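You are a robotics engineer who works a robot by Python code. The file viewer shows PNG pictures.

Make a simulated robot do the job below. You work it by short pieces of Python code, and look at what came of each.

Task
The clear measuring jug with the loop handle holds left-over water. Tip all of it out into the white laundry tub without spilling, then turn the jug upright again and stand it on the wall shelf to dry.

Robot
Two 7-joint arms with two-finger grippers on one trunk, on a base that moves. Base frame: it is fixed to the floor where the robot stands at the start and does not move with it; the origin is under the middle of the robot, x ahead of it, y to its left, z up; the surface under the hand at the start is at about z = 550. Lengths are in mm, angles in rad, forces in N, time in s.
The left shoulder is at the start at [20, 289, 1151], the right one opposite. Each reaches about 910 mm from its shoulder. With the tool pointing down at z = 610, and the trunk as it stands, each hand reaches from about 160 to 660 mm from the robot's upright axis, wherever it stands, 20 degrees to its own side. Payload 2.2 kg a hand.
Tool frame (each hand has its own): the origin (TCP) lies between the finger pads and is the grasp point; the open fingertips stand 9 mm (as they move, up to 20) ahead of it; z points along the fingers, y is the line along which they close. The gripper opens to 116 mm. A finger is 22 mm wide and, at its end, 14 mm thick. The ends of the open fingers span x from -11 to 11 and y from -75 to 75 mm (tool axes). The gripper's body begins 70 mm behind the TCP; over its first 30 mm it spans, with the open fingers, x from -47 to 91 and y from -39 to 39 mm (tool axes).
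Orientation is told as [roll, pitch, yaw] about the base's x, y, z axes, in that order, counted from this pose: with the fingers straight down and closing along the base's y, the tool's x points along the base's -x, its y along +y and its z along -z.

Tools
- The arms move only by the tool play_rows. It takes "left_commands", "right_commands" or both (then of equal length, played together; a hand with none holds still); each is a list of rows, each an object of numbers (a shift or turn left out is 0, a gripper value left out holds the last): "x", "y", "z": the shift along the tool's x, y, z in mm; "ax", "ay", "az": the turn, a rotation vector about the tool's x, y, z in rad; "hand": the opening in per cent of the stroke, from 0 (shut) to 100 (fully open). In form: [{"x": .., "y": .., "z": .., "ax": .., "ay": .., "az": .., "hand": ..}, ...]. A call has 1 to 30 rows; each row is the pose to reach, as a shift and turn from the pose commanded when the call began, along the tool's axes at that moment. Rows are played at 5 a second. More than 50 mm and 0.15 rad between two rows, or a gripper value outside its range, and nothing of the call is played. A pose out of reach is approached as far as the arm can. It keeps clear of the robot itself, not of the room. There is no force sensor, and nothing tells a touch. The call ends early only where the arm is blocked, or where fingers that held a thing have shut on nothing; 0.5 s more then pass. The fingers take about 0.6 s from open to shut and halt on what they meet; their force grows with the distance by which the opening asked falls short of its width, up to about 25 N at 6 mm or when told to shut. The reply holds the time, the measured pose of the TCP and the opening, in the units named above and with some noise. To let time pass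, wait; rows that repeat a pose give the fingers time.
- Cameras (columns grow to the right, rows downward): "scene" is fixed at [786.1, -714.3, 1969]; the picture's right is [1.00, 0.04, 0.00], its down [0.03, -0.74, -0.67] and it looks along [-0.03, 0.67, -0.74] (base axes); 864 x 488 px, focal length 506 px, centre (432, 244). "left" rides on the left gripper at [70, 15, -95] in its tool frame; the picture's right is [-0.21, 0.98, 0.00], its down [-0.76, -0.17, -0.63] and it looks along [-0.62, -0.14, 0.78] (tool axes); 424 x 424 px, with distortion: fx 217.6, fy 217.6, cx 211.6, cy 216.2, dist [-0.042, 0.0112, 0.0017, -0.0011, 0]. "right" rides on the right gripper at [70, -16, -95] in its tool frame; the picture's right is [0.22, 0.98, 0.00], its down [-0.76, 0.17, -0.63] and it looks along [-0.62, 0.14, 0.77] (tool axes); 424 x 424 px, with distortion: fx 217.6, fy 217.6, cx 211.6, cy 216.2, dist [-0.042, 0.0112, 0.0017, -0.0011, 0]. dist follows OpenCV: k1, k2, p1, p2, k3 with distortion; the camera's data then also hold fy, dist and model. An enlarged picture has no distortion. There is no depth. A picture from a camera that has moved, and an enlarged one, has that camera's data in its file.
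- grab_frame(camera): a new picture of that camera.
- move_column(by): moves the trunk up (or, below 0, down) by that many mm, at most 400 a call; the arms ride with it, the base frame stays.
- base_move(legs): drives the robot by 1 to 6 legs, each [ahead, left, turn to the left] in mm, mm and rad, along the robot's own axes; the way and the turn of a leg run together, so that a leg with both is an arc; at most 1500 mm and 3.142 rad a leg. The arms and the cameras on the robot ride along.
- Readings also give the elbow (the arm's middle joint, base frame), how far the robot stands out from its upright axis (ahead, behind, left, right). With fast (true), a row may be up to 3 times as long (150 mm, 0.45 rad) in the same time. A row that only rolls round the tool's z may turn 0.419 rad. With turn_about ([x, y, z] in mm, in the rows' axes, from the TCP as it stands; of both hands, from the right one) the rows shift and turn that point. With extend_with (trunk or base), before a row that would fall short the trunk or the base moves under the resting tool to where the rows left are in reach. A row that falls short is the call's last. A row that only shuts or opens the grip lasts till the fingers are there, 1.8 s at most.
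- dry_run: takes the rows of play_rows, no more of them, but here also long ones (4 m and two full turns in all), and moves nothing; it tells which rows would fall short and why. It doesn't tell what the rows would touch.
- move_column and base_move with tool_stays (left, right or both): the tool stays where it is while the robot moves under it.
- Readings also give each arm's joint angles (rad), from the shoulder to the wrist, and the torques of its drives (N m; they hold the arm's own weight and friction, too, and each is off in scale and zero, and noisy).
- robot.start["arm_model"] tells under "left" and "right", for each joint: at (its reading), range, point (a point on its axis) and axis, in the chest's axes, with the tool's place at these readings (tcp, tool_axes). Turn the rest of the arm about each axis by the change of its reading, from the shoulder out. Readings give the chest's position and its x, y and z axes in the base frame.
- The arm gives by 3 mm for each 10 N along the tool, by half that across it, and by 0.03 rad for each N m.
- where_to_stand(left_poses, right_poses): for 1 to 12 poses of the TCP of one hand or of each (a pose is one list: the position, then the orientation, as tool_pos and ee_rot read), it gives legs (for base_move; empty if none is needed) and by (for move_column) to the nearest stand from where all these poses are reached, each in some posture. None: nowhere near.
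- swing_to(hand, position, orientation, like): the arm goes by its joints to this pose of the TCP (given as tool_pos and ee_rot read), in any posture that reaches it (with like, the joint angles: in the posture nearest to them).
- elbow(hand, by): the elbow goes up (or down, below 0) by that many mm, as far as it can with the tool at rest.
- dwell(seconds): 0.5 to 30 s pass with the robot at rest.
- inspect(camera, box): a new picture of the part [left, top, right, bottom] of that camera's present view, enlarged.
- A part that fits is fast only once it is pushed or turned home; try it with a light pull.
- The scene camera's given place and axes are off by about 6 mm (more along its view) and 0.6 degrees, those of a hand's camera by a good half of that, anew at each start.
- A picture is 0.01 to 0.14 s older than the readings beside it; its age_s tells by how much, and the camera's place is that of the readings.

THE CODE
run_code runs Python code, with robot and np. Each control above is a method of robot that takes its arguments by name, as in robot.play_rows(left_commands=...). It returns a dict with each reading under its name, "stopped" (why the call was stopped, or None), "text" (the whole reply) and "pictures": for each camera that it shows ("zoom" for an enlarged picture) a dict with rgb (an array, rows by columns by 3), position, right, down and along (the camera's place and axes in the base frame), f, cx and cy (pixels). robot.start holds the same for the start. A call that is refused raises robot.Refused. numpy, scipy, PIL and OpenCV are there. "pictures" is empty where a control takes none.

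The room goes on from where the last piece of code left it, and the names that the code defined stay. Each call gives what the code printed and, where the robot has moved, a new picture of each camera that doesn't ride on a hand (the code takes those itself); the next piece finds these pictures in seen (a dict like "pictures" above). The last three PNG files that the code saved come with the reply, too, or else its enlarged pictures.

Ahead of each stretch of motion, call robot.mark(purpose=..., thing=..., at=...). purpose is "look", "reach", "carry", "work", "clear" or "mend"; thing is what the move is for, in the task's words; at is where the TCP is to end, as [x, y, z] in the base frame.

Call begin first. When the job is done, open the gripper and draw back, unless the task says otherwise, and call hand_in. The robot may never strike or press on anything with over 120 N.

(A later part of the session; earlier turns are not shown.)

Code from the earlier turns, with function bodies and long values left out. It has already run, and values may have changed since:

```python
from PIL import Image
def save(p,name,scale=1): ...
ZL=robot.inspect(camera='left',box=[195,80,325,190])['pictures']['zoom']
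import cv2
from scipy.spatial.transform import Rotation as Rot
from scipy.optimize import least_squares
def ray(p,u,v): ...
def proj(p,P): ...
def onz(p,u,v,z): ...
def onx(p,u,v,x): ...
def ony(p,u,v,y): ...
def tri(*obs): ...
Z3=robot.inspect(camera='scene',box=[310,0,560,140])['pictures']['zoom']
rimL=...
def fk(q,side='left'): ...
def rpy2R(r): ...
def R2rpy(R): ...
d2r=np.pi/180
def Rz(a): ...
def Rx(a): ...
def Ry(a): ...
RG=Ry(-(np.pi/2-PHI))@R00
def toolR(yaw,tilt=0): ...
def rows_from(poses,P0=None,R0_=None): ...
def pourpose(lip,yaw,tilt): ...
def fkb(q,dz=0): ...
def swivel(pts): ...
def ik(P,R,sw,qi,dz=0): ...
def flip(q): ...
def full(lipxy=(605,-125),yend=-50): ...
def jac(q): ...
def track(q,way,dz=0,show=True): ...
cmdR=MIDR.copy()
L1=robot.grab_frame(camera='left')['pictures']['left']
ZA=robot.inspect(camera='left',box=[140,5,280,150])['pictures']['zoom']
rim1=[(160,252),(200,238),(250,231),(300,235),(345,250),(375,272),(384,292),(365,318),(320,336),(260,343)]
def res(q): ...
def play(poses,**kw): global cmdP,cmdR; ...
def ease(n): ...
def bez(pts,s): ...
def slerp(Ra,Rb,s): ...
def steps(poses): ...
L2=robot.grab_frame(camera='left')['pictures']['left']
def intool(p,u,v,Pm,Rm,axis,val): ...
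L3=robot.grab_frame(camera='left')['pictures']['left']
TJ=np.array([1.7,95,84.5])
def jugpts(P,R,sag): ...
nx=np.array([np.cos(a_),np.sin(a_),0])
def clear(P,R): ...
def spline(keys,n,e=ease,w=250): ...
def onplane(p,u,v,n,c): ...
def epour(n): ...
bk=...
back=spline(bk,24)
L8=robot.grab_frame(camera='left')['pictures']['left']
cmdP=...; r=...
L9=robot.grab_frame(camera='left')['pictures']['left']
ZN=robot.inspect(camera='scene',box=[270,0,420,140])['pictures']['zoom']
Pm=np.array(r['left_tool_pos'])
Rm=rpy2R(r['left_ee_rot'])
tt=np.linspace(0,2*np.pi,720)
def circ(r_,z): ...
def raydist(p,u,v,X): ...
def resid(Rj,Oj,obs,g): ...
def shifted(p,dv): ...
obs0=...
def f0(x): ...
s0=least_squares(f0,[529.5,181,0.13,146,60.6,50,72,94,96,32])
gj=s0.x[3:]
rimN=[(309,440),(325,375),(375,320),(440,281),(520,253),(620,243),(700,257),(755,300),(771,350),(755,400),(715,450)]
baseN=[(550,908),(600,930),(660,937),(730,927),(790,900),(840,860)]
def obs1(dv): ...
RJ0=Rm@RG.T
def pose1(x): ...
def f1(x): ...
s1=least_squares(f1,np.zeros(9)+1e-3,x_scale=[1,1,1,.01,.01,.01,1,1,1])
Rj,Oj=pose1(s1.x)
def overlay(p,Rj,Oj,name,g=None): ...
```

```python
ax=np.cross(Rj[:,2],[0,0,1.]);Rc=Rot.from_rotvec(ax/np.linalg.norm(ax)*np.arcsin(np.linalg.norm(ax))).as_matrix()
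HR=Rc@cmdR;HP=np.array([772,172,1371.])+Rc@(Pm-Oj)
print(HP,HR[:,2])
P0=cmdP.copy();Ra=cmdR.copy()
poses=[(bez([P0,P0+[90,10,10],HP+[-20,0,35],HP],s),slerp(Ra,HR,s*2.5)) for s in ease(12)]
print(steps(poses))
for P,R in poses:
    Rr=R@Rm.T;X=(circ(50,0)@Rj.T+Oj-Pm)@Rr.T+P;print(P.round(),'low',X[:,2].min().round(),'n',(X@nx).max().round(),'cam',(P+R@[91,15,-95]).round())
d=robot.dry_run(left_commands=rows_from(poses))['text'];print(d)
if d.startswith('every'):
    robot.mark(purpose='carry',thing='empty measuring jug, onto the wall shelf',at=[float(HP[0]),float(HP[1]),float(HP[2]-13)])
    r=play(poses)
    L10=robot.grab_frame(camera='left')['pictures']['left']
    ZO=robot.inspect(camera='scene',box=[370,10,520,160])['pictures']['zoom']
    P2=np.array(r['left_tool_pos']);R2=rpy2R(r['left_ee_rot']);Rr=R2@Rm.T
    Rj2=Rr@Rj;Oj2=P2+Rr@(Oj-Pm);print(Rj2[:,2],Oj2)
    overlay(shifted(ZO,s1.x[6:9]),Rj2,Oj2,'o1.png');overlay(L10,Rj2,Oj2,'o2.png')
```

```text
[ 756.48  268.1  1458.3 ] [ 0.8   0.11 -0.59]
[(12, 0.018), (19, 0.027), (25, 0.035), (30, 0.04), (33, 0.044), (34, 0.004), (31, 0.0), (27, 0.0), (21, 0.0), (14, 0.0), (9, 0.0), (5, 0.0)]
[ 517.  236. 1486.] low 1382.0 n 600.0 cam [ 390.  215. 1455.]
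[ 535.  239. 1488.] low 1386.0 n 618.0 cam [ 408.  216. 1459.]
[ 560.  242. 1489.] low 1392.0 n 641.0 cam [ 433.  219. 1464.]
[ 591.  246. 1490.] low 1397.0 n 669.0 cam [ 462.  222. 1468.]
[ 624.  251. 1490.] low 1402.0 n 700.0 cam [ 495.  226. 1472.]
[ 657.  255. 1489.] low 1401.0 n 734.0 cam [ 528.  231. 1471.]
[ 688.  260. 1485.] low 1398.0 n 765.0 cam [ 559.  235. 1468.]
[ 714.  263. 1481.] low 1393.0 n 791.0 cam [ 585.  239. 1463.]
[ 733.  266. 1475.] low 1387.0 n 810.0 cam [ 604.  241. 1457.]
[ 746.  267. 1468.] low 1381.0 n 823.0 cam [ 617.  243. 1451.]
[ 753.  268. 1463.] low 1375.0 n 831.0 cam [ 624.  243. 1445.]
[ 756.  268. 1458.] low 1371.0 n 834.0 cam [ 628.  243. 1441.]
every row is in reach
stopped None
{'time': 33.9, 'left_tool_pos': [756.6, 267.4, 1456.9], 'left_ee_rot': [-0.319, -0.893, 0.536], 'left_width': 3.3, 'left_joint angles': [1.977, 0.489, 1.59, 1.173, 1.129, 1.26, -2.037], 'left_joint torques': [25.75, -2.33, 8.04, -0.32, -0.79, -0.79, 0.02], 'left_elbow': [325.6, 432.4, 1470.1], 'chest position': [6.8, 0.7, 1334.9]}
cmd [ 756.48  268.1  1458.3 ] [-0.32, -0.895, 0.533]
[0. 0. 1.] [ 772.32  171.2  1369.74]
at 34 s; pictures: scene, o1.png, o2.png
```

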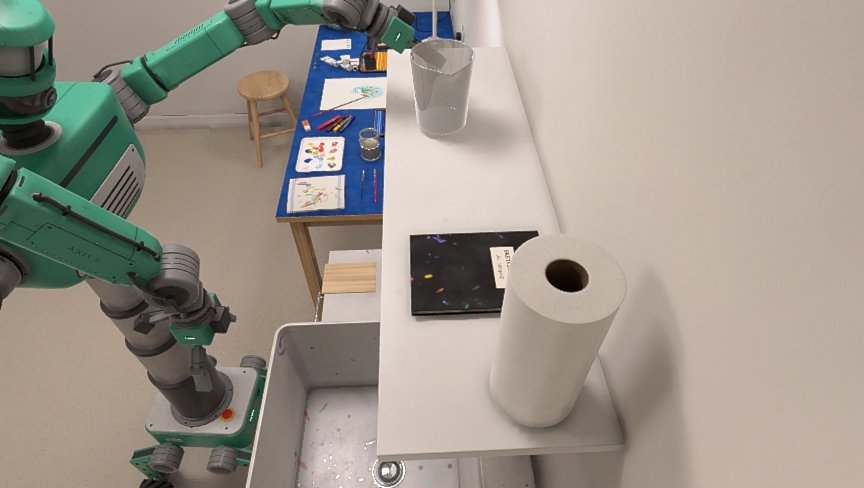

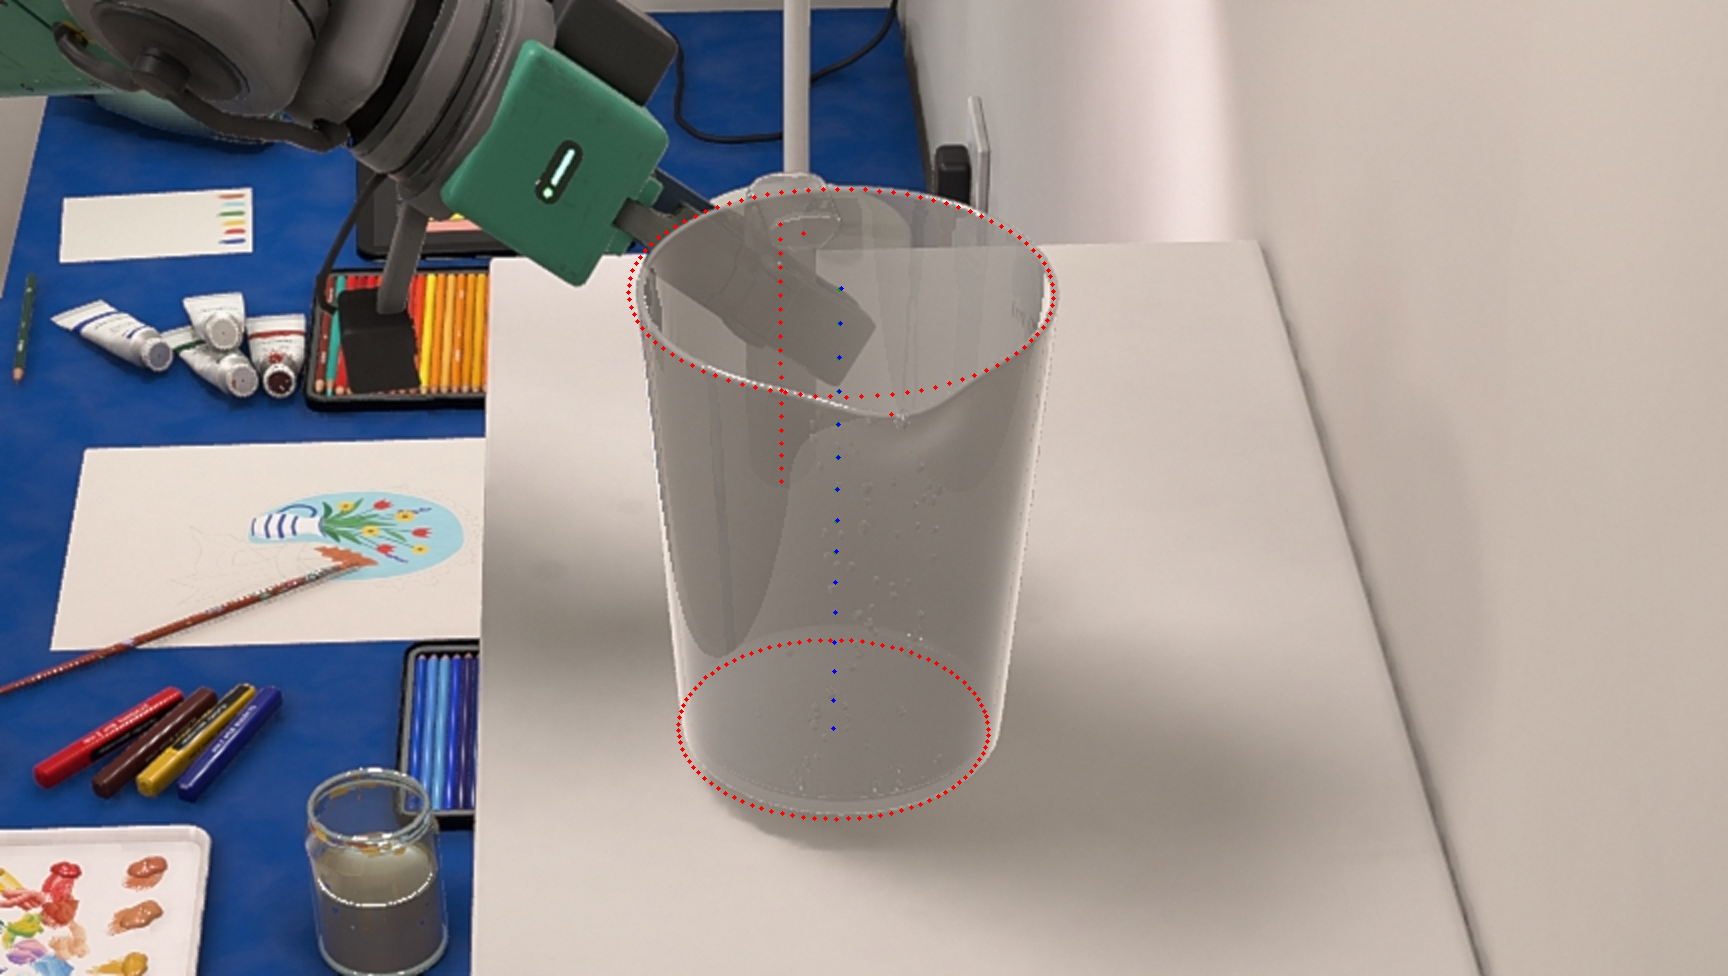

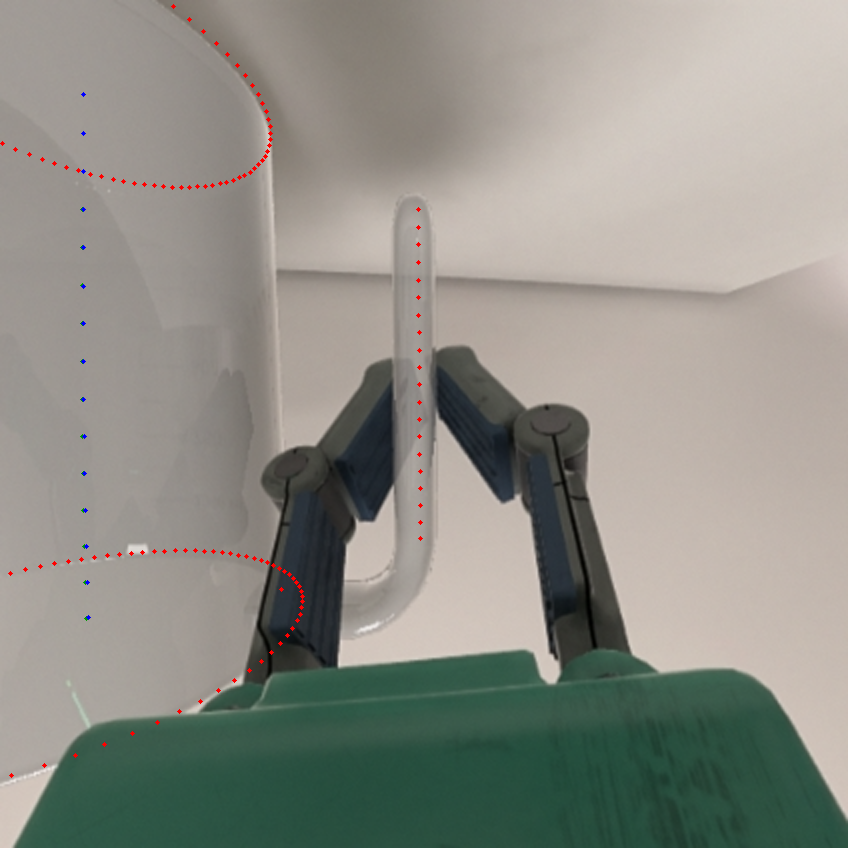

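```python
print(tri((L10,728/2,292/2),(L9,586/2,260/2),(Z3,1352/2,324/2)))
poses=[(cmdP+np.array([0,0,-13*s]),HR) for s in ease(3)]
r=play(poses)
L11=robot.grab_frame(camera='left')['pictures']['left'];save(L11,'L11.png',2)
ZP=robot.inspect(camera='scene',box=[370,10,520,160])['pictures']['zoom'];save(ZP,'ZP.png',2)
```

```text
(array([ 926.48,  524.65, 1356.15]), [2.0, 2.5, 4.2])
stopped None
{'time': 34.8, 'left_tool_pos': [756.7, 267.4, 1445.2], 'left_ee_rot': [-0.324, -0.893, 0.542], 'left_width': 3.3, 'left_joint angles': [1.963, 0.504, 1.58, 1.203, 1.119, 1.248, -2.012], 'left_joint torques': [24.93, -1.88, 8.08, -0.1, -0.8, -0.56, -0.13], 'left_elbow': [329.1, 437.2, 1465.1], 'chest position': [6.8, 0.6, 1334.9]}
cmd [ 756.48  268.1  1445.3 ] [-0.32, -0.895, 0.533]
at 35 s; pictures: scene, L11.png, ZP.png
```

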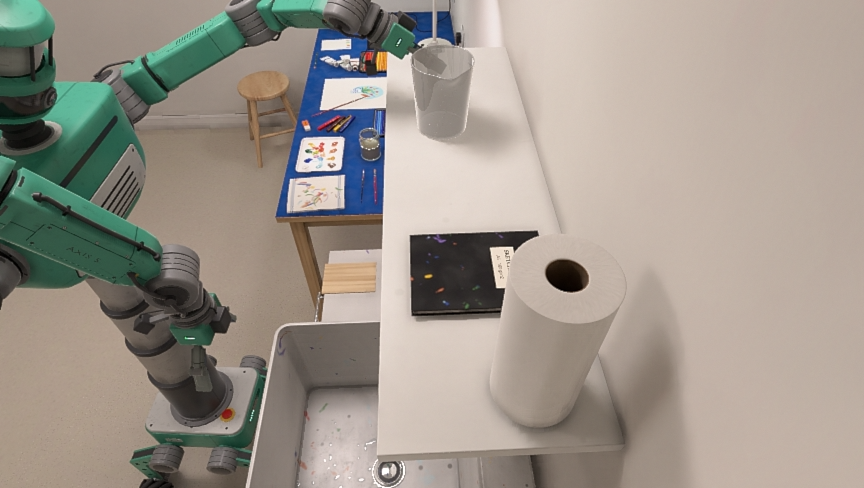

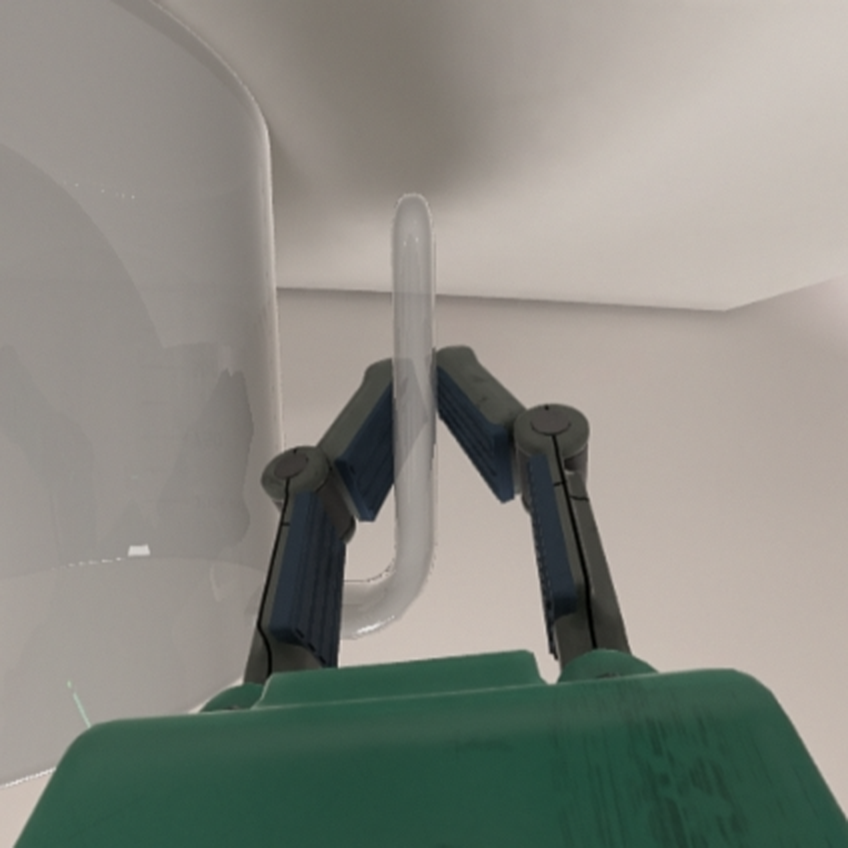

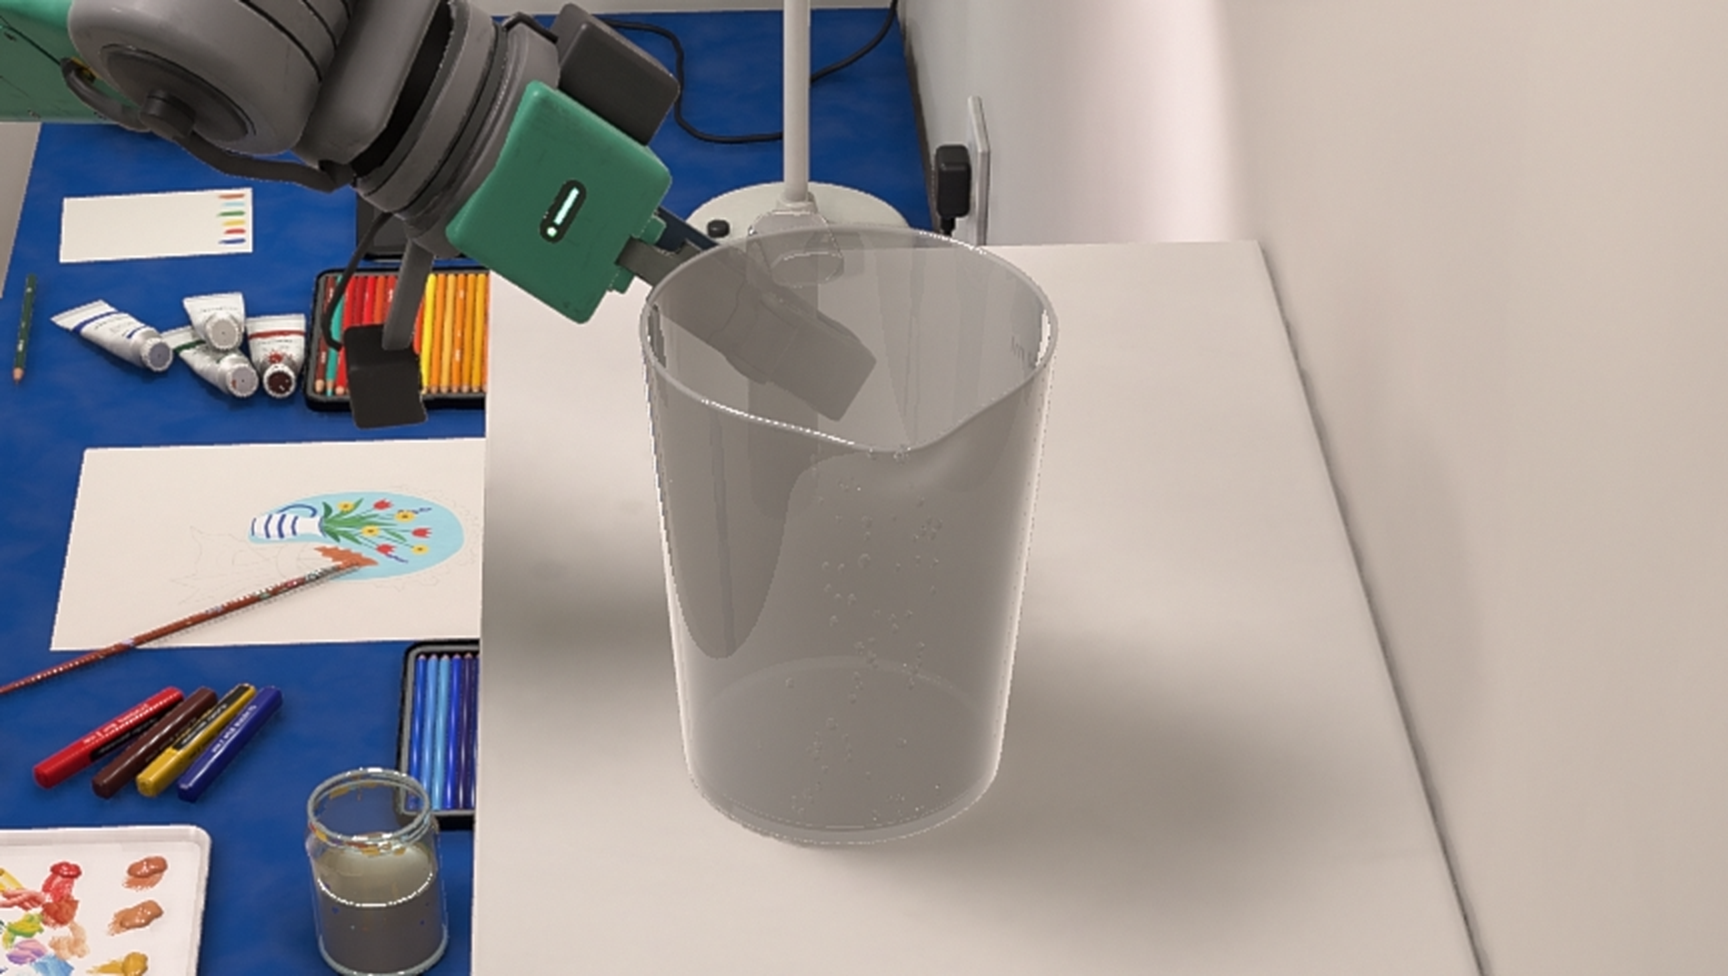

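```python
poses=[(cmdP+np.array([0,0,-5*s]),HR) for s in ease(2)]
r=play(poses)
L12=robot.grab_frame(camera='left')['pictures']['left'];save(L12,'L12.png',2)
ZQ=robot.inspect(camera='scene',box=[370,10,520,160])['pictures']['zoom'];save(ZQ,'ZQ.png',2)
```

```text
stopped None
{'time': 35.6, 'left_tool_pos': [756.2, 267.8, 1443.3], 'left_ee_rot': [-0.332, -0.895, 0.547], 'left_width': 3.3, 'left_joint angles': [1.96, 0.508, 1.578, 1.21, 1.114, 1.243, -2.004], 'left_joint torques': [21.65, -2.91, 5.95, 1.09, -0.03, -0.21, -0.07], 'left_elbow': [325.0, 442.0, 1463.8], 'chest position': [6.3, 1.0, 1335.0]}
cmd [ 756.48  268.1  1440.3 ] [-0.32, -0.895, 0.533]
at 36 s; pictures: scene, L12.png, ZQ.png
```

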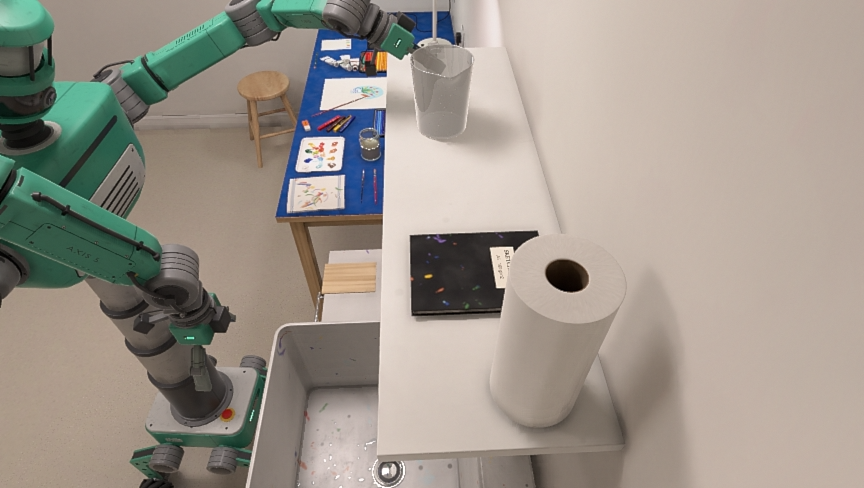

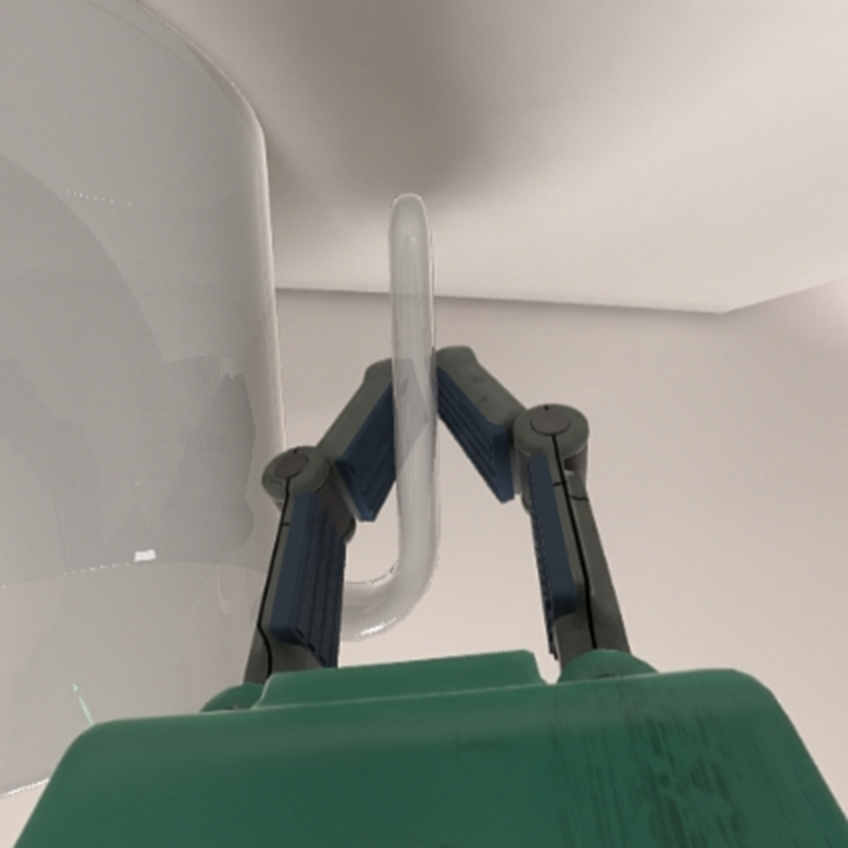

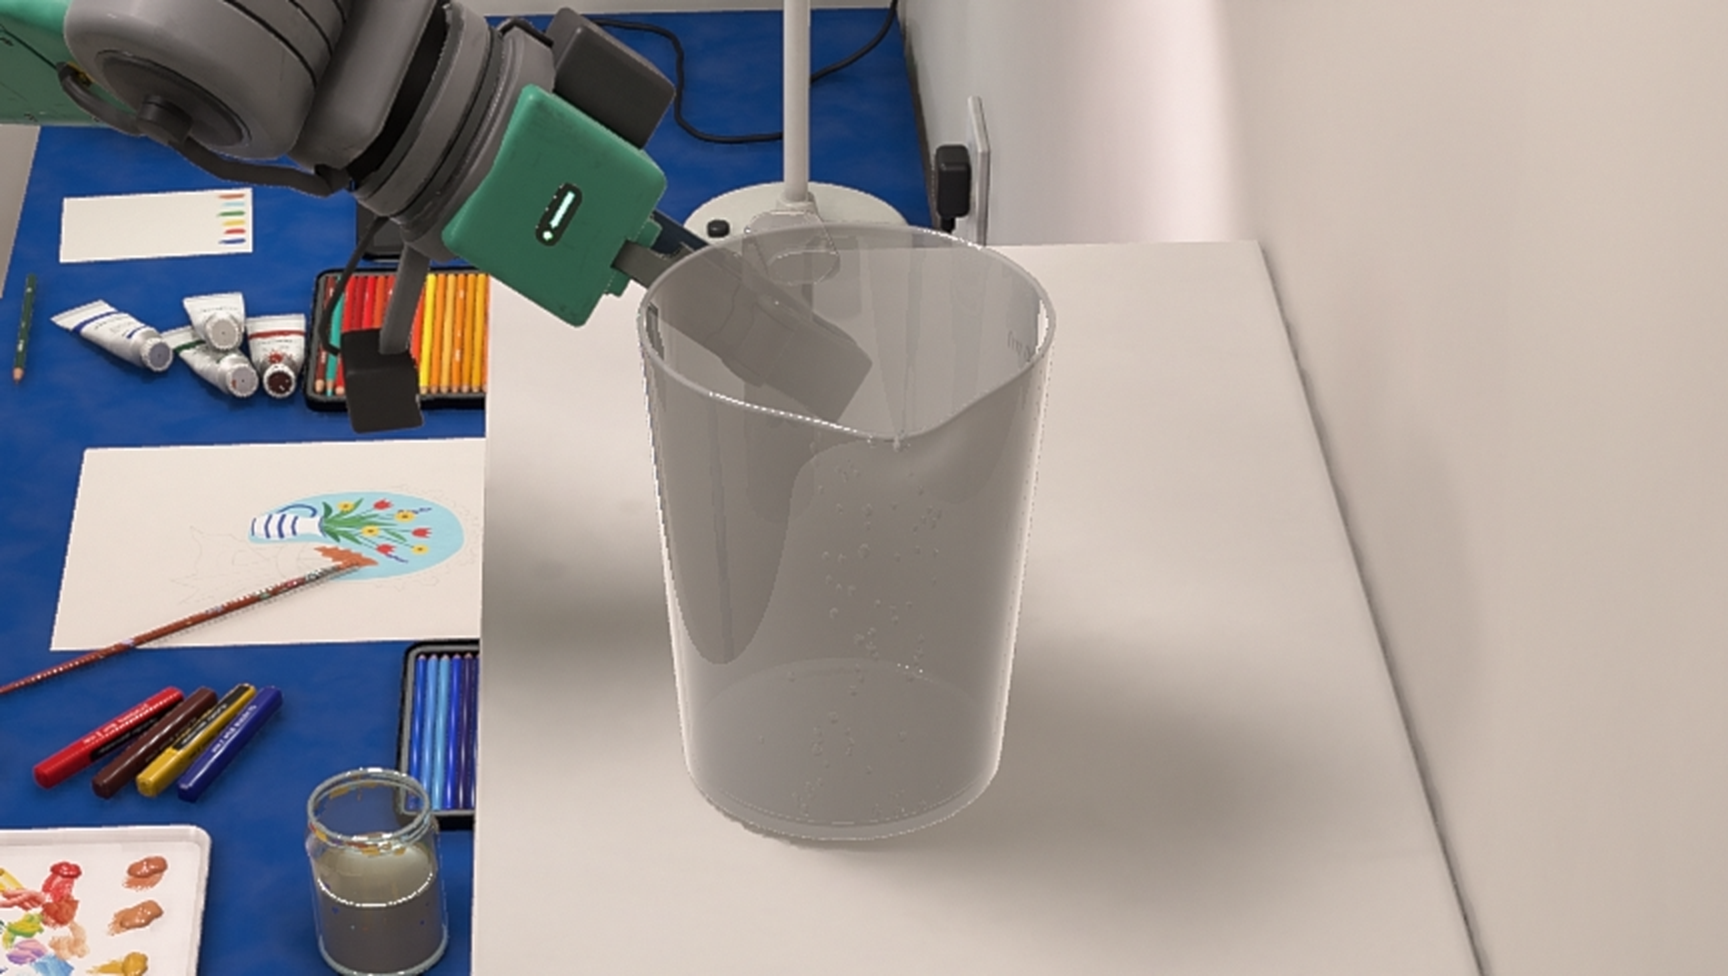

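```python
P0=cmdP+[0,0,2];z=HR[:,2]
END=np.array([575,250,1515.])
poses=[(cmdP.copy(),HR,21)]+[(bez([P0,P0-70*z,P0-125*z,END],s),HR,21 if s<0.5 else 100) for s in ease(10)]
print(steps(poses))
d=robot.dry_run(left_commands=rows_from(poses))['text'];print(d)
if d.startswith('every'):
    robot.mark(purpose='clear',thing='measuring jug on the wall shelf',at=END.tolist())
    r=play(poses)
    L13=robot.grab_frame(camera='left')['pictures']['left'];save(L13,'L13.png',2)
    ZS=robot.inspect(camera='scene',box=[370,10,520,160])['pictures']['zoom'];save(ZS,'ZS.png',1.5)
    R13=robot.grab_frame(camera='right')['pictures']['right'];save(R13,'R13.png',2)
```

```text
[(0, 0.0), (12, 0.0), (17, 0.0), (21, 0.0), (23, 0.0), (25, 0.0), (25, 0.0), (24, 0.0), (23, 0.0), (19, 0.0), (13, 0.0)]
every row is in reach
stopped None
{'time': 38.7, 'left_tool_pos': [574.3, 250.8, 1515.1], 'left_ee_rot': [-0.327, -0.898, 0.538], 'left_width': 113.9, 'left_joint angles': [2.169, 0.712, 1.669, 1.765, 1.244, 1.588, -1.763], 'left_joint torques': [18.23, -4.16, 7.12, -2.55, -0.88, -0.2, -0.14], 'left_elbow': [263.6, 500.8, 1505.5], 'chest position': [5.9, 0.8, 1334.9]}
cmd [ 575.  250. 1515.] [-0.32, -0.895, 0.533]
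at 39 s; pictures: scene, L13.png, ZS.png, R13.png
```

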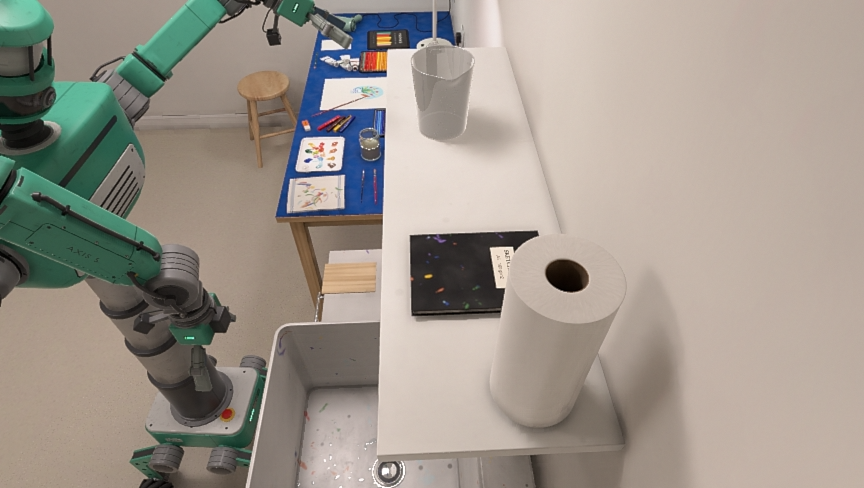

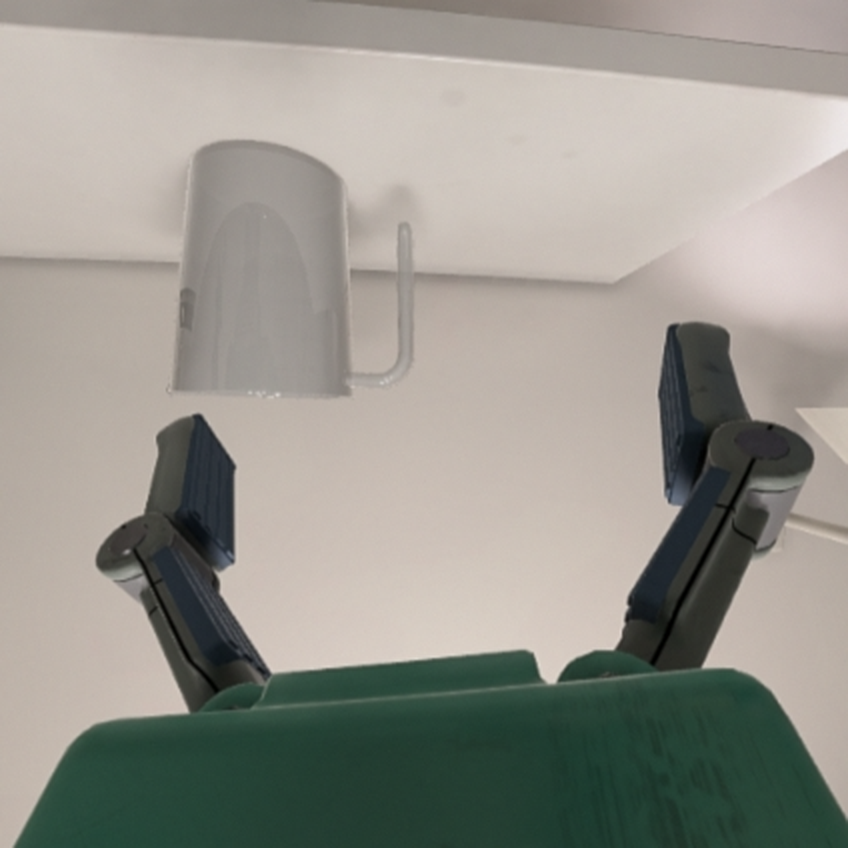

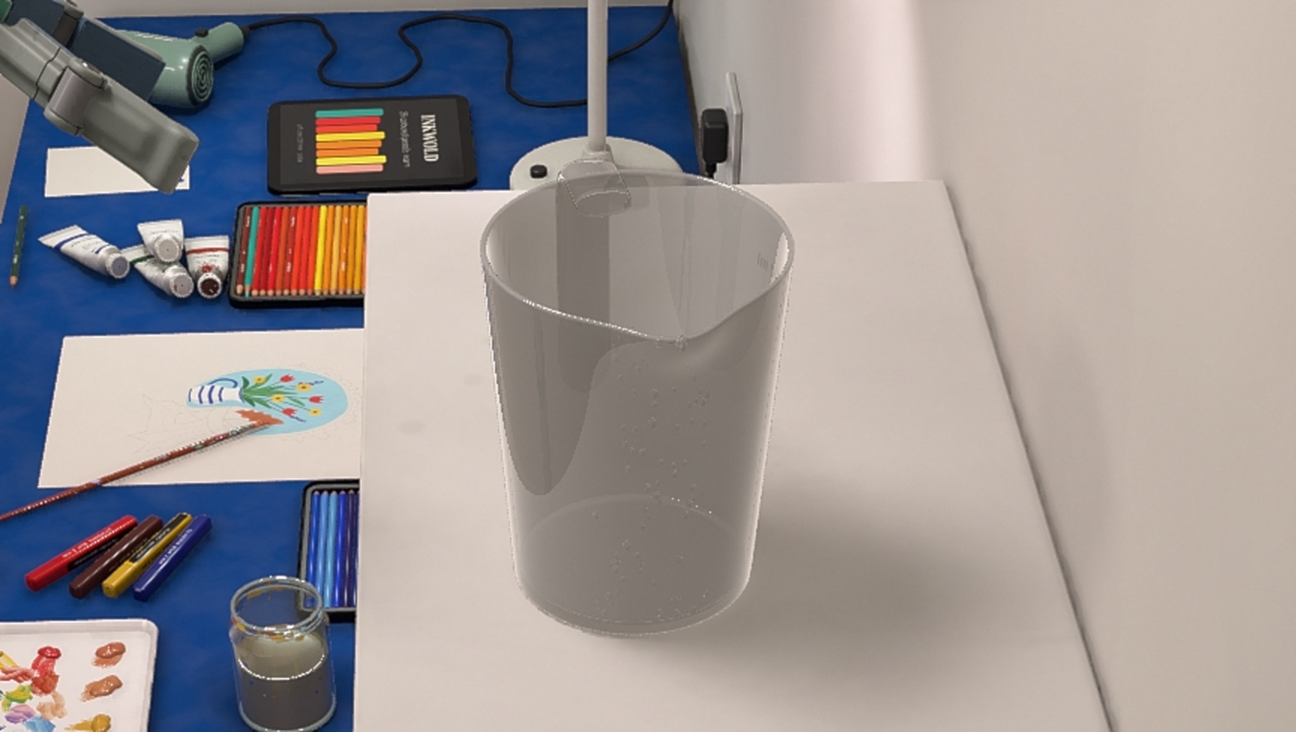

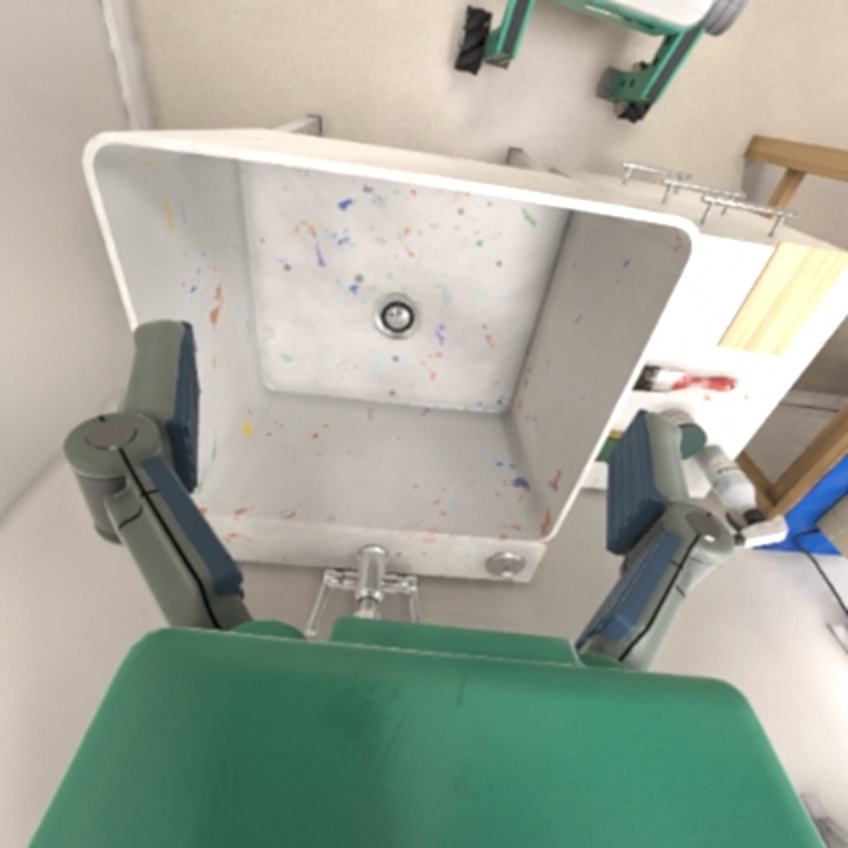

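Request:
hand_in()

```text
Handed in.
```

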